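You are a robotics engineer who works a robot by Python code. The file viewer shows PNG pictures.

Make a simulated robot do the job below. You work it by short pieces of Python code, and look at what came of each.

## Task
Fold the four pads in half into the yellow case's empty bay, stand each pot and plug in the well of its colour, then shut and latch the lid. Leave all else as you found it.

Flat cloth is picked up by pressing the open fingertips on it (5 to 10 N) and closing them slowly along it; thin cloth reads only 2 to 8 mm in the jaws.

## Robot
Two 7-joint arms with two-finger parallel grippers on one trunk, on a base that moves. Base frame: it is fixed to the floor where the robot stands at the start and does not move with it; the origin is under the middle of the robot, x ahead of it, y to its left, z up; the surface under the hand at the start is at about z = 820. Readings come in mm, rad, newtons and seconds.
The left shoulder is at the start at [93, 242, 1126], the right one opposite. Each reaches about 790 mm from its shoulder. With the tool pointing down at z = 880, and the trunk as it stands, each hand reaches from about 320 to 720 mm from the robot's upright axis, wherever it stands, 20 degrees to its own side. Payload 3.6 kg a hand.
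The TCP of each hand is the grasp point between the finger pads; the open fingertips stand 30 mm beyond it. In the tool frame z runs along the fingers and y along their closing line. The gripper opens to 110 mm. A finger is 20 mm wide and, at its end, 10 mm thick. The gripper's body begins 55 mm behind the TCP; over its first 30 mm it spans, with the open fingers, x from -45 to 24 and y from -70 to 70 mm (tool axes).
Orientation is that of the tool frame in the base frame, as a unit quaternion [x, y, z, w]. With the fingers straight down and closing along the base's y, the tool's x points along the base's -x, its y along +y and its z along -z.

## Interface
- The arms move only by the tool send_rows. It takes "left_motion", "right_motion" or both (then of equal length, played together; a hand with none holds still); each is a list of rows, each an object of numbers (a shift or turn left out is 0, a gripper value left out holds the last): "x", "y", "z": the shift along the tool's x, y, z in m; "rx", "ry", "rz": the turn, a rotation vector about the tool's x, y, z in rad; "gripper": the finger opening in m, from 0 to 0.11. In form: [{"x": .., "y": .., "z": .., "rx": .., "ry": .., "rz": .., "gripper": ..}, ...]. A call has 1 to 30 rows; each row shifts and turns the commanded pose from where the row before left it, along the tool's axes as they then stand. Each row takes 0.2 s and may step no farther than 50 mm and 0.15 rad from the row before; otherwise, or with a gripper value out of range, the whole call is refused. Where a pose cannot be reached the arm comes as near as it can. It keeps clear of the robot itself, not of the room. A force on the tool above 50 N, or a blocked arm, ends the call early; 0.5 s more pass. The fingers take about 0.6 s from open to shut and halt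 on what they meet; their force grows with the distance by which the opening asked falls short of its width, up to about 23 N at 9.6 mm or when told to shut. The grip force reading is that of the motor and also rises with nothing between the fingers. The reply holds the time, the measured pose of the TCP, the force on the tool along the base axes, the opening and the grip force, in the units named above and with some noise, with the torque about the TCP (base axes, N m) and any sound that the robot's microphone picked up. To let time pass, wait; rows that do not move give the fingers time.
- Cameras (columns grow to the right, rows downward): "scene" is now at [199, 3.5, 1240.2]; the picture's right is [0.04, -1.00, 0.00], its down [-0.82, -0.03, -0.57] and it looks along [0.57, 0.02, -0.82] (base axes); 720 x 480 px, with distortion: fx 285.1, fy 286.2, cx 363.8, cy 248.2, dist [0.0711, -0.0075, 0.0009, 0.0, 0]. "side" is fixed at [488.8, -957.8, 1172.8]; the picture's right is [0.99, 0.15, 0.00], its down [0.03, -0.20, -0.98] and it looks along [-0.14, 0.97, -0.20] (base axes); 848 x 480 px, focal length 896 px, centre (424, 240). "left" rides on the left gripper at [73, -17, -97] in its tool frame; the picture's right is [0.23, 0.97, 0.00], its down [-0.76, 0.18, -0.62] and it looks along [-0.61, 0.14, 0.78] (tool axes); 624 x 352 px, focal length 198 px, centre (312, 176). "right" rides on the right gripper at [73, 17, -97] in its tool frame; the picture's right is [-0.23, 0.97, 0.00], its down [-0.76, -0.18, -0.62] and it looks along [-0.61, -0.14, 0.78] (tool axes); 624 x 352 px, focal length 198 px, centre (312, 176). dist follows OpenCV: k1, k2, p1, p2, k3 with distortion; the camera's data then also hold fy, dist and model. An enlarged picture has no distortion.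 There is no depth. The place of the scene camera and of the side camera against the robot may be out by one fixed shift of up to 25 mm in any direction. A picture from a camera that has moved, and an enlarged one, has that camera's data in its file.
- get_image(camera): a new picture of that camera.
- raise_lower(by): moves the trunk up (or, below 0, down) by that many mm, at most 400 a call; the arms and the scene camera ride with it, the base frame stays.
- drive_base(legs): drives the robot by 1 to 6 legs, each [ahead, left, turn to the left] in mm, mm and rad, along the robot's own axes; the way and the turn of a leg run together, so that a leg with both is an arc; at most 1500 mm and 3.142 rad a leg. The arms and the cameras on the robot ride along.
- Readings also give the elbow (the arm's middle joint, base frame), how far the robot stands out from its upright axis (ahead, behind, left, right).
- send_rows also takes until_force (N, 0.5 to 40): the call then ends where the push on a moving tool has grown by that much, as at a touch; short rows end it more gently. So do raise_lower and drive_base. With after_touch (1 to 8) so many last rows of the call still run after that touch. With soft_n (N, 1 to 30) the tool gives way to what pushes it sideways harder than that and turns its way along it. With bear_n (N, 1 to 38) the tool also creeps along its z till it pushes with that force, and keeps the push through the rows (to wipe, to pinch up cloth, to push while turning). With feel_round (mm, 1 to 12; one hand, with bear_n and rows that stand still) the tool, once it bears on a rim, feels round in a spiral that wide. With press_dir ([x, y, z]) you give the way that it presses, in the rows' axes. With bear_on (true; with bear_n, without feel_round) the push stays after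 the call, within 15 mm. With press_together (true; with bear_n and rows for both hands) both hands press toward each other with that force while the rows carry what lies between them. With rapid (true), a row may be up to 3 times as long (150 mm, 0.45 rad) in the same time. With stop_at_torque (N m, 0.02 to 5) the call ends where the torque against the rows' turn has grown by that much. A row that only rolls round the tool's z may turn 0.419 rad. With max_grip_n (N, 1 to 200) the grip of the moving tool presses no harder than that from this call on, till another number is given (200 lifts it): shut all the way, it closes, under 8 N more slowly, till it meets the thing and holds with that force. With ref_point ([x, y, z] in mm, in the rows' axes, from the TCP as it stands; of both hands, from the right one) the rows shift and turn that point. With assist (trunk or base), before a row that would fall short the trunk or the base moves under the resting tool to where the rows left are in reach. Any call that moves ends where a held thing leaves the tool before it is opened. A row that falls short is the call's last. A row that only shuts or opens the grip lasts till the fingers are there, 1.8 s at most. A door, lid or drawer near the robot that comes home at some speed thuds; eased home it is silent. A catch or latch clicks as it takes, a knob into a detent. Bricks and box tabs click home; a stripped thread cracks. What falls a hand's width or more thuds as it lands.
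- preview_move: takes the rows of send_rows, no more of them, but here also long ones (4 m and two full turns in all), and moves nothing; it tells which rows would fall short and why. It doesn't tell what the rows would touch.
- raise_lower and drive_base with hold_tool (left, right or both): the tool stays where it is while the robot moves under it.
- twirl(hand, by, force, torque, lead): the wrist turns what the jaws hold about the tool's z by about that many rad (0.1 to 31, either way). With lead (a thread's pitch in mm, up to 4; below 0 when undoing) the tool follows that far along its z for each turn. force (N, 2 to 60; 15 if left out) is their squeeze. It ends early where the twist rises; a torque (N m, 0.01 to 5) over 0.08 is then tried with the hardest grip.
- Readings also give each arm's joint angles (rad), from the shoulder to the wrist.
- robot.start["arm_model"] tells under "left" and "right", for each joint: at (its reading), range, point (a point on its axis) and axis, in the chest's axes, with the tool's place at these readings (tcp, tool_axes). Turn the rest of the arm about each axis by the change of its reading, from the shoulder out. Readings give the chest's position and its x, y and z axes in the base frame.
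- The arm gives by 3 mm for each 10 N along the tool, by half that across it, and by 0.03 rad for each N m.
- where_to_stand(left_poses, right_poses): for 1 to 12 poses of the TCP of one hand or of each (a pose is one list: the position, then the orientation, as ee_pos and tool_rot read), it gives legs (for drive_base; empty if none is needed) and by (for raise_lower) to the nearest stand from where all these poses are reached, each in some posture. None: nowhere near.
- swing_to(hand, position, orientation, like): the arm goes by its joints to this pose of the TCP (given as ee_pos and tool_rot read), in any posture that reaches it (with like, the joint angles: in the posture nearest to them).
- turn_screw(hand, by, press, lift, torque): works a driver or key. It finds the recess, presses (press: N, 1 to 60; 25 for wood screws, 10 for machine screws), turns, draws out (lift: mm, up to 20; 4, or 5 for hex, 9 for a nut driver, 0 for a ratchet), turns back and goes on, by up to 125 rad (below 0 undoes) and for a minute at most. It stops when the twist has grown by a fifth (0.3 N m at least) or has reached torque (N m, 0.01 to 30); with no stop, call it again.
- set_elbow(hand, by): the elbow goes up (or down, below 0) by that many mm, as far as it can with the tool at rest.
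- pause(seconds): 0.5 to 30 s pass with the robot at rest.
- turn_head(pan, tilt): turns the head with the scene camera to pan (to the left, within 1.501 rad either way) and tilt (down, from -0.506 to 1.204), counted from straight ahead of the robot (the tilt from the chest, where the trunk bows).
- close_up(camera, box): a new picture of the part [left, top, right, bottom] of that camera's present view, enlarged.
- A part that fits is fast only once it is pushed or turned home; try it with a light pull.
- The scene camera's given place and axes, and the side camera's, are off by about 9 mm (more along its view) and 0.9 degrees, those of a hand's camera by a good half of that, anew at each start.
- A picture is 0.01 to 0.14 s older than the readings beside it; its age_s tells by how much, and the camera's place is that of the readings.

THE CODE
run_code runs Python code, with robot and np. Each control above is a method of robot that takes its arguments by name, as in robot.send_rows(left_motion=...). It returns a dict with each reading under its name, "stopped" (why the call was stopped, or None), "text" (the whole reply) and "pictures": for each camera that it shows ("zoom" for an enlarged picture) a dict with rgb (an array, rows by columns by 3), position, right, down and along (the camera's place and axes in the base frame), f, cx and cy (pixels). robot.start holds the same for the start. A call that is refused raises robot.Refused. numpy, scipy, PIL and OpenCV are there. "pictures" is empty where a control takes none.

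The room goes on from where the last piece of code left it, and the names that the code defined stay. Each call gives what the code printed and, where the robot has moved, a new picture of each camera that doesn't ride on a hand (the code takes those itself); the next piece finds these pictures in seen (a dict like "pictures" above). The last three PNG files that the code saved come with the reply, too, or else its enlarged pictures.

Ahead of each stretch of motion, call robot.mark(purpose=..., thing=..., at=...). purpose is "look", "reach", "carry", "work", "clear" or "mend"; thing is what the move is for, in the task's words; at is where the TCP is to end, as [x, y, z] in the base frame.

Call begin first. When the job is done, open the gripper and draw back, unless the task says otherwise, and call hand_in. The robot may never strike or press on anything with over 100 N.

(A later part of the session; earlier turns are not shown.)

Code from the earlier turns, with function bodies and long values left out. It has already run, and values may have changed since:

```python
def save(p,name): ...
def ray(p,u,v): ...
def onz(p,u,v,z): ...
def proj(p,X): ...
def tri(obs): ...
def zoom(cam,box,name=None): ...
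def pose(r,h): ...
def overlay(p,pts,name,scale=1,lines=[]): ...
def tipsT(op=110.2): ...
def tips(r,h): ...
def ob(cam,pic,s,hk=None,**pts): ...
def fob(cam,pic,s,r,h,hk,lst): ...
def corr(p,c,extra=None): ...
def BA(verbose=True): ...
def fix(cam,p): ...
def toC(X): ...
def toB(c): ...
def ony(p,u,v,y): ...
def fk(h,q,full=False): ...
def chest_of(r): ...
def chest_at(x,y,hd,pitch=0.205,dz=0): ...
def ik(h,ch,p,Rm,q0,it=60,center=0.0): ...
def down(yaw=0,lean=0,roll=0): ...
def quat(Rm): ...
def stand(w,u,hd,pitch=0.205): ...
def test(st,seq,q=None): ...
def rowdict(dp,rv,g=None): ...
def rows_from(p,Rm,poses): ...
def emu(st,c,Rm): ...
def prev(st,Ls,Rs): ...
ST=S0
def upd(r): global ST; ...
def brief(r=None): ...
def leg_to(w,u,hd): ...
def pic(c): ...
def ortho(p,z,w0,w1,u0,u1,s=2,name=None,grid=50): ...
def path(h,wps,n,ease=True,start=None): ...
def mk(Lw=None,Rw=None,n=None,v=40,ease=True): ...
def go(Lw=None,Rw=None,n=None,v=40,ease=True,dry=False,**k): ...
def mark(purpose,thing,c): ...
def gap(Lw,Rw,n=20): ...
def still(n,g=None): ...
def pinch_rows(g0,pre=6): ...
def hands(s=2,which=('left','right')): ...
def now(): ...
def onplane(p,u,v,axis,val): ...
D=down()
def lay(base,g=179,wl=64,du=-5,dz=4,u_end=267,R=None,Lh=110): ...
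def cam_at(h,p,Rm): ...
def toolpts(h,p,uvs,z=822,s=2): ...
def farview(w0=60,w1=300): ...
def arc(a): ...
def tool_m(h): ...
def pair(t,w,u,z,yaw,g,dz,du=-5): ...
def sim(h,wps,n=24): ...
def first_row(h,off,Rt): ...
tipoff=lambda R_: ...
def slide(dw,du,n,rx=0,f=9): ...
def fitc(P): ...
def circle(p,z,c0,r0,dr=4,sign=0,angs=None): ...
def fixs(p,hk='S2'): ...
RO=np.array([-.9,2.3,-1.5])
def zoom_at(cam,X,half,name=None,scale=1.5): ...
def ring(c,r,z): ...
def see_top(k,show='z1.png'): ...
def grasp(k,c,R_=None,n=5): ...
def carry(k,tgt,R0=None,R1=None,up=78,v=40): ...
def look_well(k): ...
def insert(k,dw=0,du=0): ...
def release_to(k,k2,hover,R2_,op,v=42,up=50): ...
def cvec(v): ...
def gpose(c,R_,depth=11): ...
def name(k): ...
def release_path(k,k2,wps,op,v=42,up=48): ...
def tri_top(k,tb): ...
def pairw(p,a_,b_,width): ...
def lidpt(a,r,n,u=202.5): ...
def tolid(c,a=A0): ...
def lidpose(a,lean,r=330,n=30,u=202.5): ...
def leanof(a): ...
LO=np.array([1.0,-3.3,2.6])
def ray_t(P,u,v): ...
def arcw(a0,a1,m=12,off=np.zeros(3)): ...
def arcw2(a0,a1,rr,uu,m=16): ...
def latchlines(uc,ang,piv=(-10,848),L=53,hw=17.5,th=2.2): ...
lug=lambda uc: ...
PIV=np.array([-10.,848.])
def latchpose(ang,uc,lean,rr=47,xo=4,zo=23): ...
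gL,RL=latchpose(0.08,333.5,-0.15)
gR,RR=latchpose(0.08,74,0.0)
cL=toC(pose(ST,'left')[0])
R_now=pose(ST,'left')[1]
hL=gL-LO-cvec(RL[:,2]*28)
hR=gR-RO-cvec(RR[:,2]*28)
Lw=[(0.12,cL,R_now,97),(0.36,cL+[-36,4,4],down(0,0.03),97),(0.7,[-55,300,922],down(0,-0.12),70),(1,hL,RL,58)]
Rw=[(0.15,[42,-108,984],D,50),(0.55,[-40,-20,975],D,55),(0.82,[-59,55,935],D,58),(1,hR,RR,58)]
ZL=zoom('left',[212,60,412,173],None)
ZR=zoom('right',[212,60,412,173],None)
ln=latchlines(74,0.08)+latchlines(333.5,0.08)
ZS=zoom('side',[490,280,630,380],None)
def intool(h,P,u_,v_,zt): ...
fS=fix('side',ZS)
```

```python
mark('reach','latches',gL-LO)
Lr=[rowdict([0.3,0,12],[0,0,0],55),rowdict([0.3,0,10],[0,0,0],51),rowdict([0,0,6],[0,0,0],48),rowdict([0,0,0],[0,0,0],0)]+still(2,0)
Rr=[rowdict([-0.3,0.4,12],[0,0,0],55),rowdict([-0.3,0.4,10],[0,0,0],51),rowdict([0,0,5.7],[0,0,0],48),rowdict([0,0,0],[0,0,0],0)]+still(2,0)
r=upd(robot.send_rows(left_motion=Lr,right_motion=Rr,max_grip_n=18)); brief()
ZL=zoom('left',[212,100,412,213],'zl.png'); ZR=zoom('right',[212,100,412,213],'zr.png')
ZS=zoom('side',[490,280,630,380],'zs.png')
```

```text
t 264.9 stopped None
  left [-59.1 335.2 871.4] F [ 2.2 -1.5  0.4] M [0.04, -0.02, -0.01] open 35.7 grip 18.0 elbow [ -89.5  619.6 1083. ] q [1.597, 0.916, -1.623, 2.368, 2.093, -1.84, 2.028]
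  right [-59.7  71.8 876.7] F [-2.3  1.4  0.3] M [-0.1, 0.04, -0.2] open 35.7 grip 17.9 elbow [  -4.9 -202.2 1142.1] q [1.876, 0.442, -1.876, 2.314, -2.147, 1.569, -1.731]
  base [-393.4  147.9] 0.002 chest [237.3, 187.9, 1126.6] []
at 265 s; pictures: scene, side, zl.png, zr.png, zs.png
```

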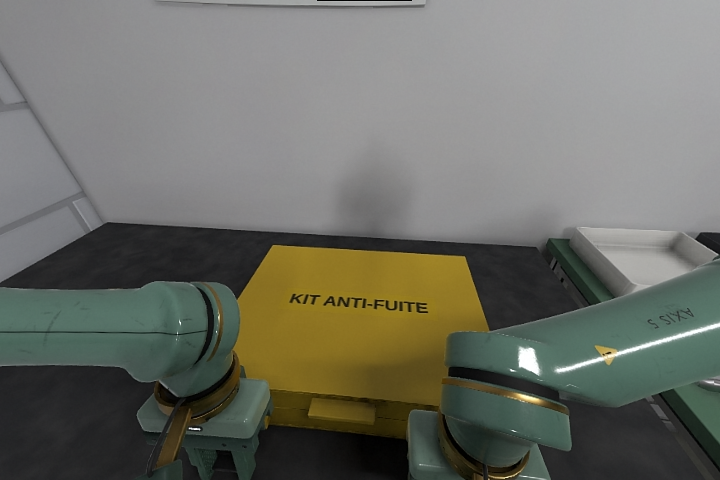

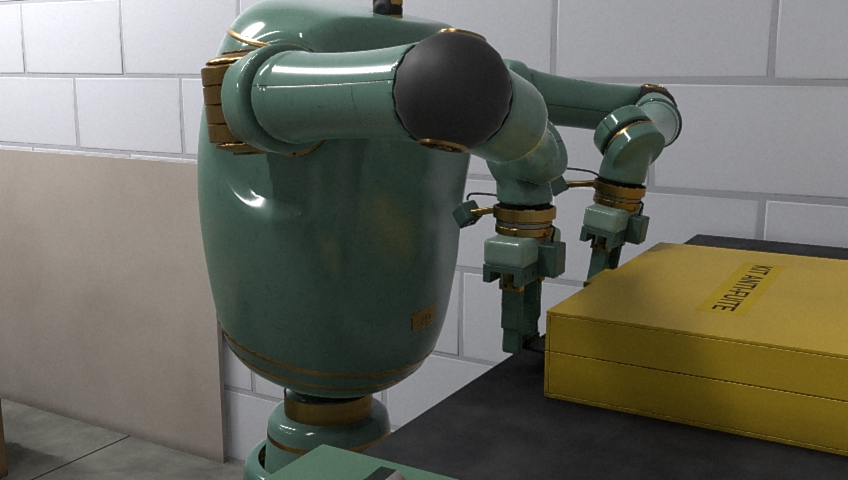

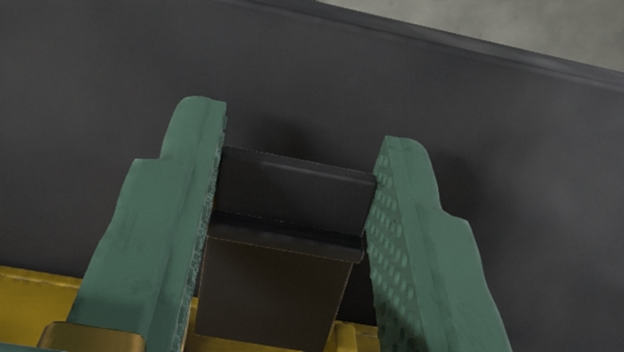

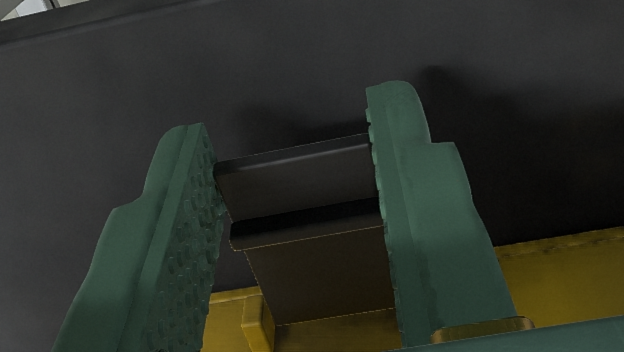

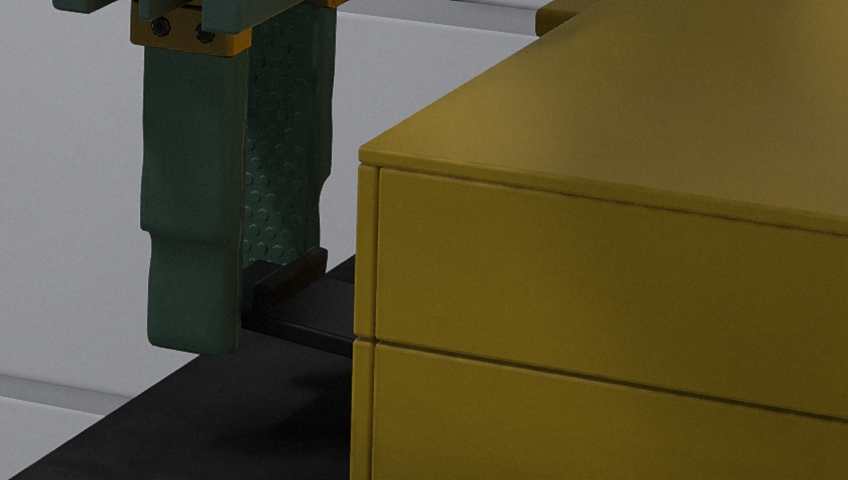

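```python
oL=toC(pose(ST,'left')[0])-gL; oR=toC(pose(ST,'right')[0])-gR
print(oL,oR)
def leanL(ang): return np.interp(ang,[0.08,1.4],[-0.15,0.0])
def latchW(a0,a1,m=8):
    Lw=[];Rw=[]
    for i in range(1,m+1):
        a_=a0+(a1-a0)*i/m
        c_,R_=latchpose(a_,333.5,leanL(a_));Lw.append((i/m,c_+oL,R_))
        c_,R_=latchpose(a_,74,0.0);Rw.append((i/m,c_+oR,R_))
    return Lw,Rw
Lw,Rw=latchW(0.08,np.radians(65))
mark('work','latches',Lw[-1][1])
r=go(Lw,Rw,n=8)
print([l for l in r['text'].split('\n') if 'sound' in l.lower() or 'click' in l.lower()] if r else None)
ZL=zoom('left',[212,100,412,213],'zl.png'); ZR=zoom('right',[212,100,412,213],'zr.png')
ZS=zoom('side',[490,280,630,380],'zs.png')
```

```text
[-1.7  1.7 -3.7] [ 1.1 -2.2  1.9]
t 267.0 stopped None
  left [-35.7 335.1 908.9] F [-1.6 -0.6 -4.5] M [0.19, 0.1, 0.21] open 36.0 grip 18.1 elbow [ -85.8  619.  1104.1] q [1.696, 0.913, -1.573, 2.393, 2.133, -1.908, 2.094]
  right [-34.   71.8 914.3] F [-3.7  0.9 -4. ] M [0.15, 0.2, -0.18] open 36.0 grip 19.0 elbow [ -10.5 -210.  1167. ] q [1.96, 0.471, -1.808, 2.25, -2.016, 1.607, -1.859]
  base [-393.4  147.9] 0.002 chest [237.5, 188.0, 1125.9] []
[]
at 267 s; pictures: scene, side, zl.png, zr.png, zs.png
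```

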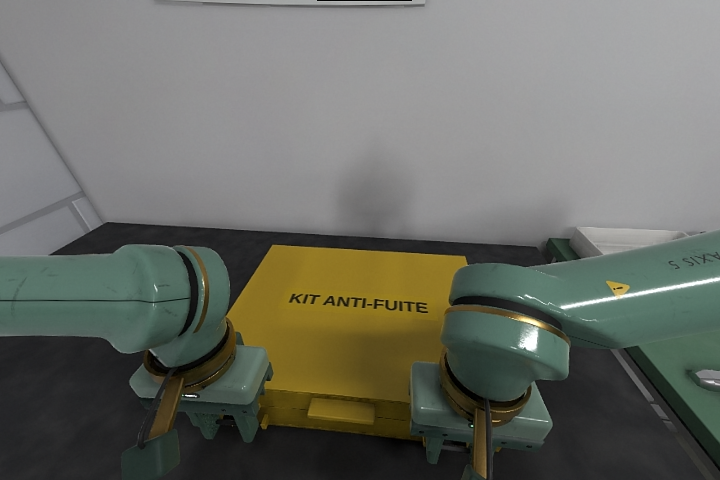

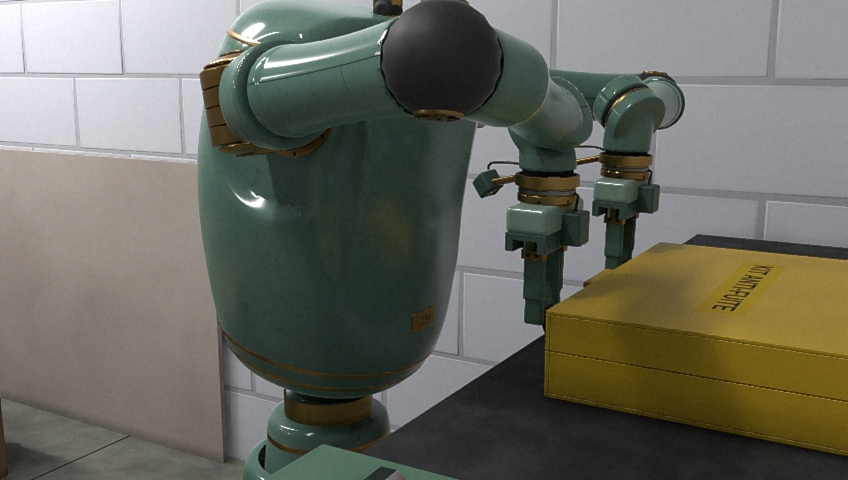

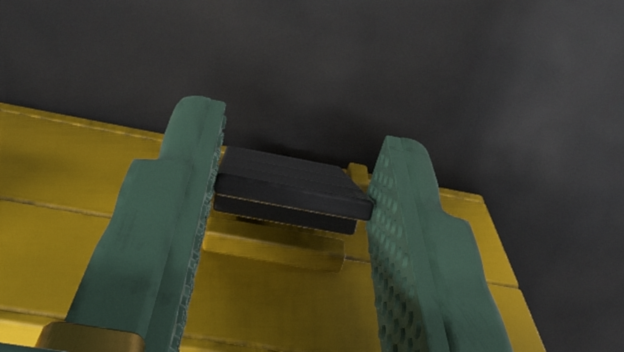

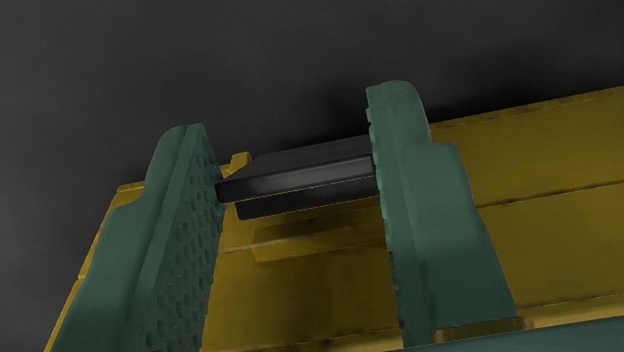

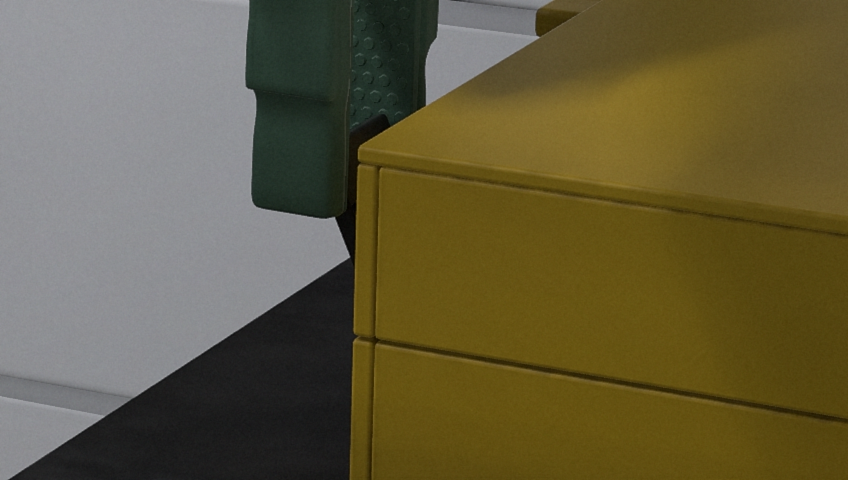

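```python
def latchrows(h,angs):
    uc,o_=(333.5,oL) if h=='left' else (74,oR)
    p,Rm=pose(ST,h);a0=np.radians(65)
    ln_=leanL if h=='left' else (lambda a_:0.0)
    c00,_=latchpose(a0,uc,ln_(a0));cc=toC(p)
    P_=[]
    for a_ in np.radians(angs):
        c_,R_=latchpose(a_,uc,ln_(a_));P_.append((toB(cc+c_-c00),R_))
    return rows_from(p,Rm,P_),toC(P_[-1][0])
rows,end=latchrows('right',[70,75,79,82,85,87.5,90,92])
mark('work','latches',end)
r=upd(robot.send_rows(right_motion=rows+still(2),until_force=24)); brief()
print([l for l in r['text'].split('\n') if not l.startswith(('left','right','chest','head','robot','trunk','stands','time'))])
ZR=zoom('right',[212,100,412,213],'zr.png')
ZS=zoom('side',[490,280,630,380],'zs.png')
```

```text
t 269.1 stopped None
  left [-35.9 335.  908.9] F [ 0.2 -1.2 -5.3] M [0.17, -0.03, 0.18] open 35.7 grip 18.7 elbow [ -85.8  619.  1104.1] q [1.695, 0.915, -1.571, 2.395, 2.128, -1.906, 2.093]
  right [-15.9  71.5 918.4] F [-11.4   3.5  -3.8] M [0.23, 0.14, -0.06] open 35.7 grip 18.0 elbow [ -11.2 -211.4 1171. ] q [1.974, 0.475, -1.813, 2.189, -1.991, 1.604, -1.941]
  base [-393.5  147.8] 0.002 chest [236.7, 188.5, 1125.8] [('heard', 'click')]
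['heard: click']
at 269 s; pictures: scene, side, zr.png, zs.png
```

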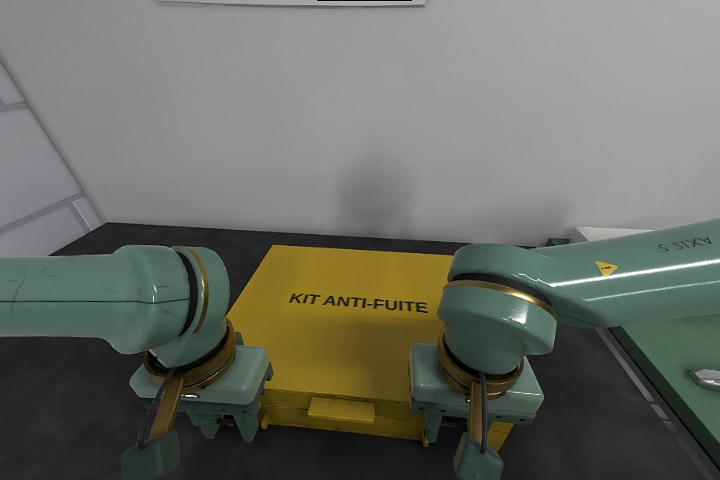

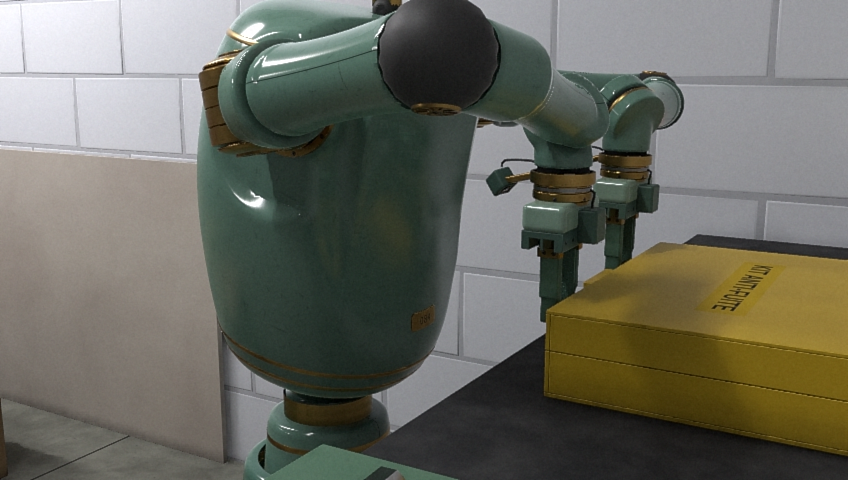

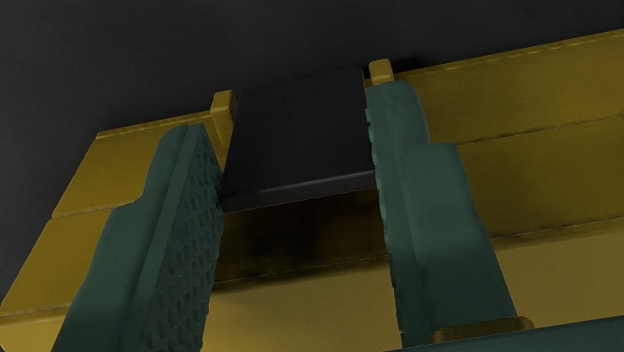

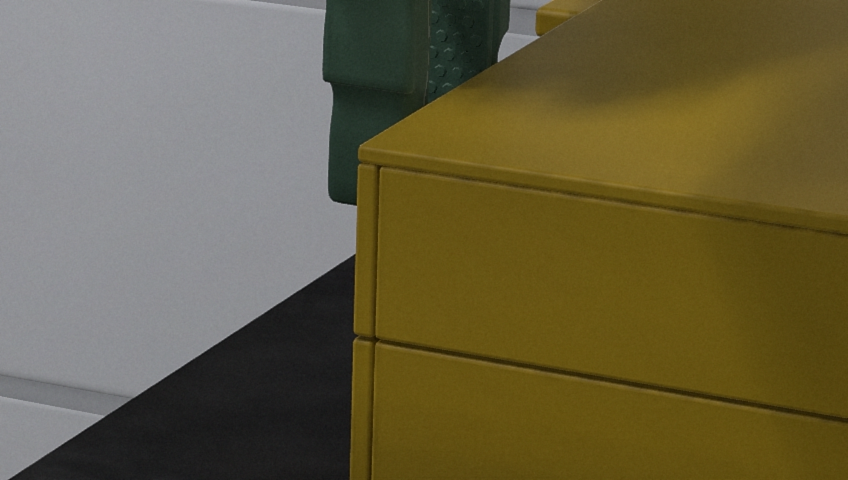

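```python
rows,end=latchrows('left',[70,75,79,82,85,87.5,90,92])
mark('work','latches',end)
Rr=[rowdict([0.8,0,0],[0,0,0],50)]+still(1,52)+[rowdict([1,0,-1],[0,0,0],52),rowdict([3,0,-4],[0,0,0],52),rowdict([4,0,-6],[0,0,0],52),rowdict([4,0,-8],[0,0,0],52),rowdict([4,0,-8],[0,0,0],52),rowdict([3,0,-6],[0,0,0],52)]+still(2,52)
r=upd(robot.send_rows(left_motion=rows+still(2),right_motion=Rr,until_force=24)); brief()
print([l for l in r['text'].split('\n') if not l.startswith(('left','right','chest','head','robot','trunk','stands','time'))])
ZL=zoom('left',[212,100,412,213],'zl.png');ZR=zoom('right',[212,100,412,213],'zr.png')
```

```text
t 273.0 stopped None
  left [-17.8 334.9 913.3] F [-7.3  5.5 -3.4] M [0.29, 0.09, -0.08] open 36.0 grip 19.1 elbow [ -82.1  615.3 1106.1] q [1.707, 0.899, -1.562, 2.34, 2.133, -1.915, 2.049]
  right [-32.4  72.2 952.9] F [0.  0.3 0.1] M [-0.03, -0.01, -0.01] open 52.4 grip 0.1 elbow [ -16.1 -212.1 1193. ] q [2.044, 0.478, -1.751, 2.25, -1.934, 1.662, -1.911]
  base [-393.4  147.9] 0.002 chest [236.9, 188.9, 1125.8] [('heard', 'click')]
['heard: click']
at 273 s; pictures: scene, side, zl.png, zr.png
```

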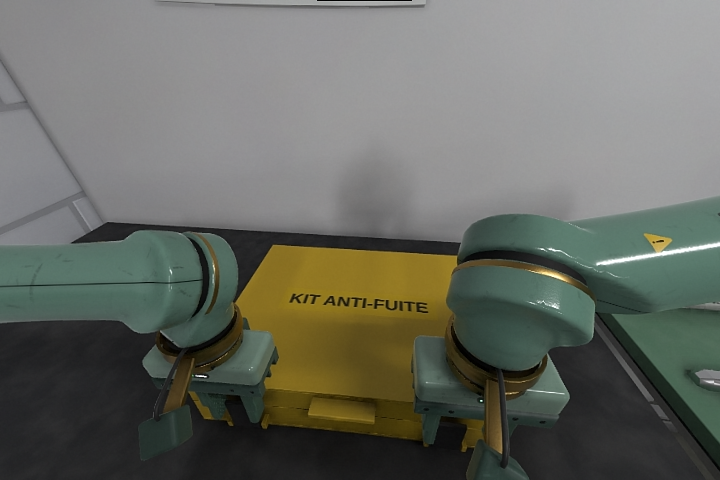

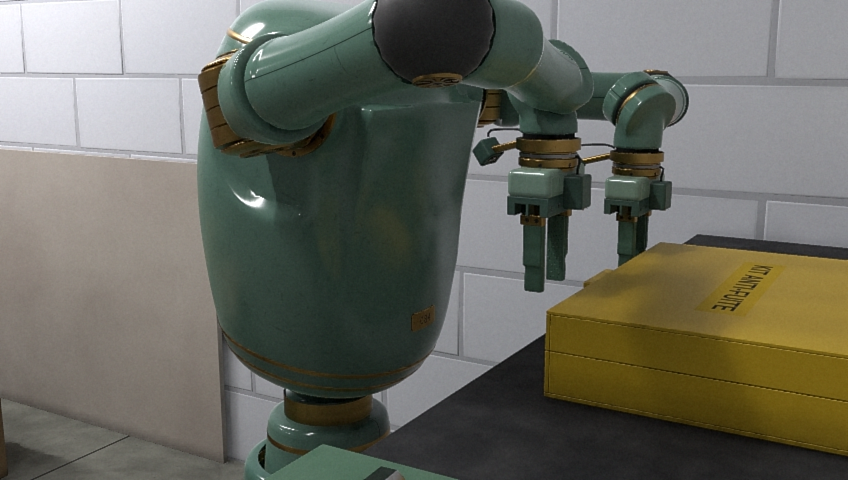

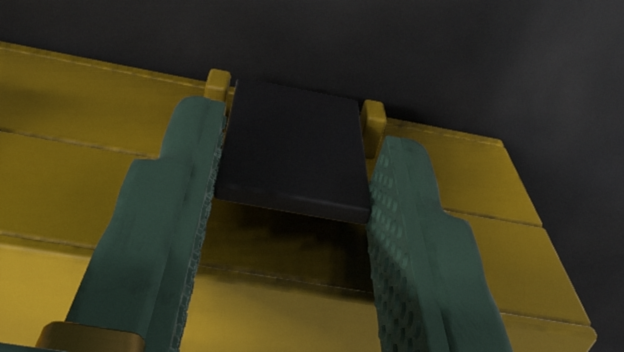

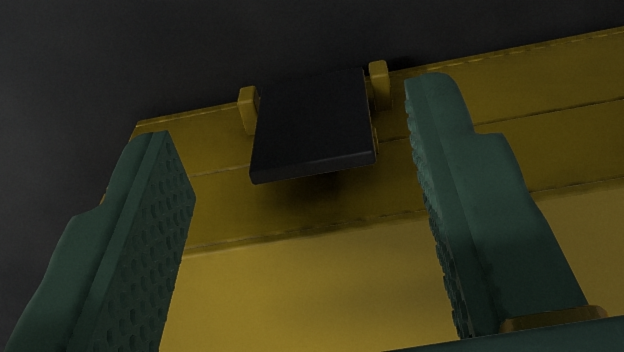

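```python
cL=toC(pose(ST,'left')[0]);RL_=pose(ST,'left')[1];cR=toC(pose(ST,'right')[0])
Lw=[(0.14,cL+[-1,0,0],RL_,54),(0.22,cL+[-2,0,1],RL_,56),(0.55,cL+[-10,8,55],down(0,-0.03),70),(1,[-20,450,1020],down(0,-0.1),90)]
Rw=[(0.4,cR+[-2,-35,35],D,68),(1,[-20,-70,1020],D,90)]
mark('clear','latches',Lw[-1][1])
r=go(Lw,Rw,n=13)
if r:
    print([l for l in r['text'].split('\n') if 'heard' in l])
    Z1=zoom('scene',[180,340,540,480],'z1.png')
    ZA=zoom('scene',[200,370,300,440],None);ZB=zoom('scene',[400,390,500,460],None)
    ln=latchlines(73.5,np.pi/2,th=-2.2)[:1]+latchlines(333.5,np.pi/2,th=-2.2)[:1]
    overlay(fix('scene',ZA),[],'za.png',1,ln);overlay(fix('scene',ZB),[],'zb.png',1,ln)
```

```text
t 277.2 stopped None
  left [ -19.4  450.5 1021.1] F [ 0.  -0.3  0.5] M [0.02, 0.0, -0.01] open 90.8 grip 0.1 elbow [-178.1  676.6 1154.9] q [2.04, 1.255, -1.534, 2.244, 2.683, -2.224, 1.82]
  right [ -18.9  -70.3 1018.7] F [-0.4  0.4  0.2] M [-0.05, -0.06, 0.0] open 90.4 grip 0.1 elbow [-124.5 -341.4 1209.1] q [2.278, 0.998, -1.789, 2.327, -1.829, 1.861, -2.436]
  base [-393.4  147.8] 0.002 chest [237.4, 188.1, 1125.9] []
[]
at 277 s; pictures: scene, side, z1.png, za.png, zb.png
```

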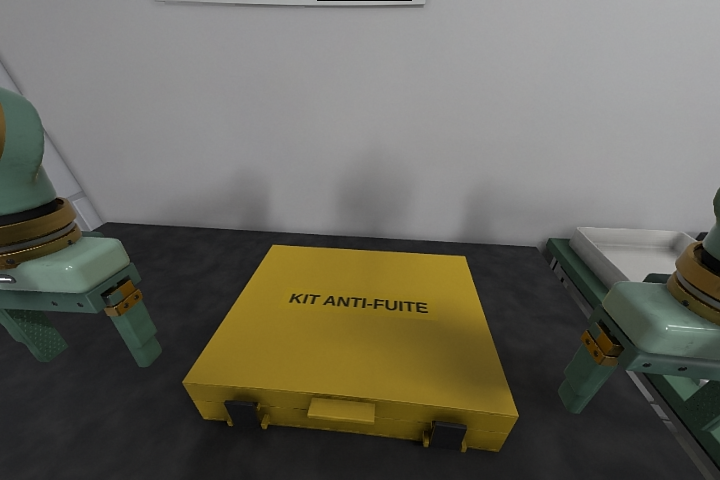

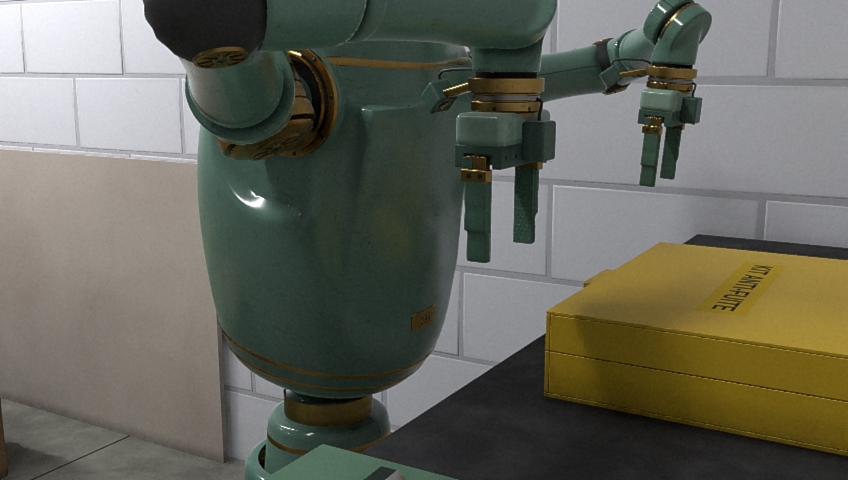

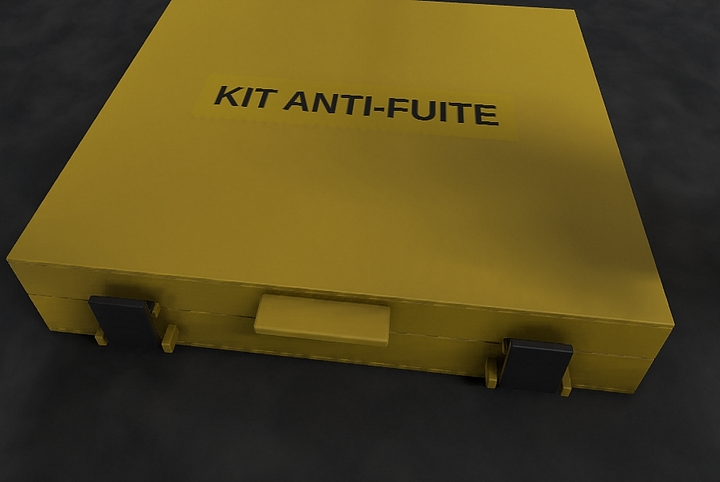

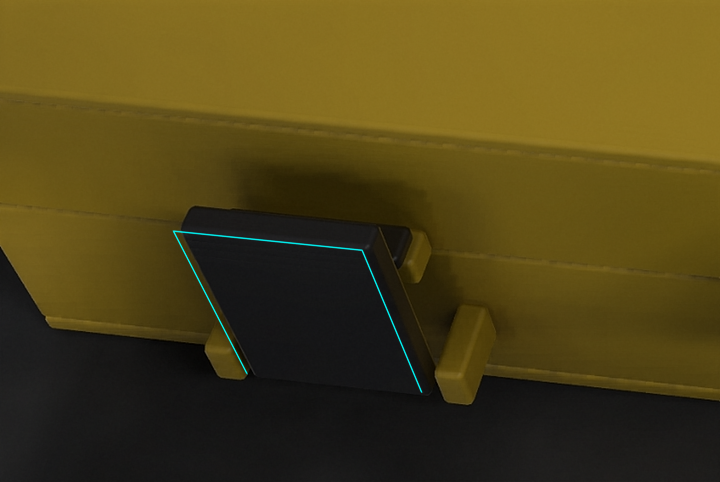

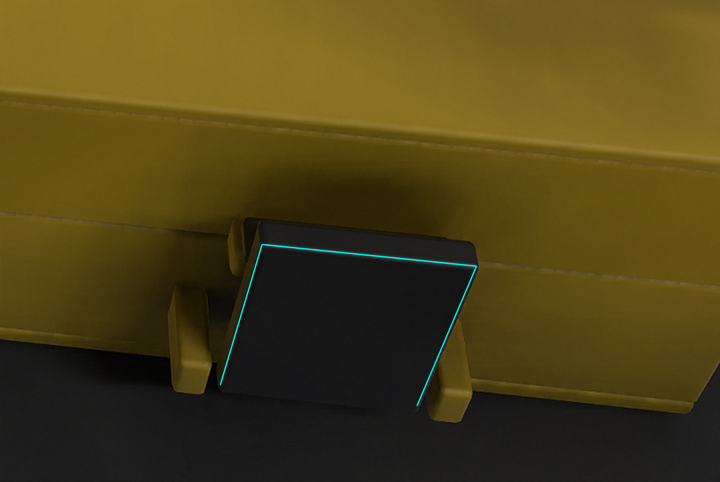

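Request:
hand_in()

```text
Handed in.
```

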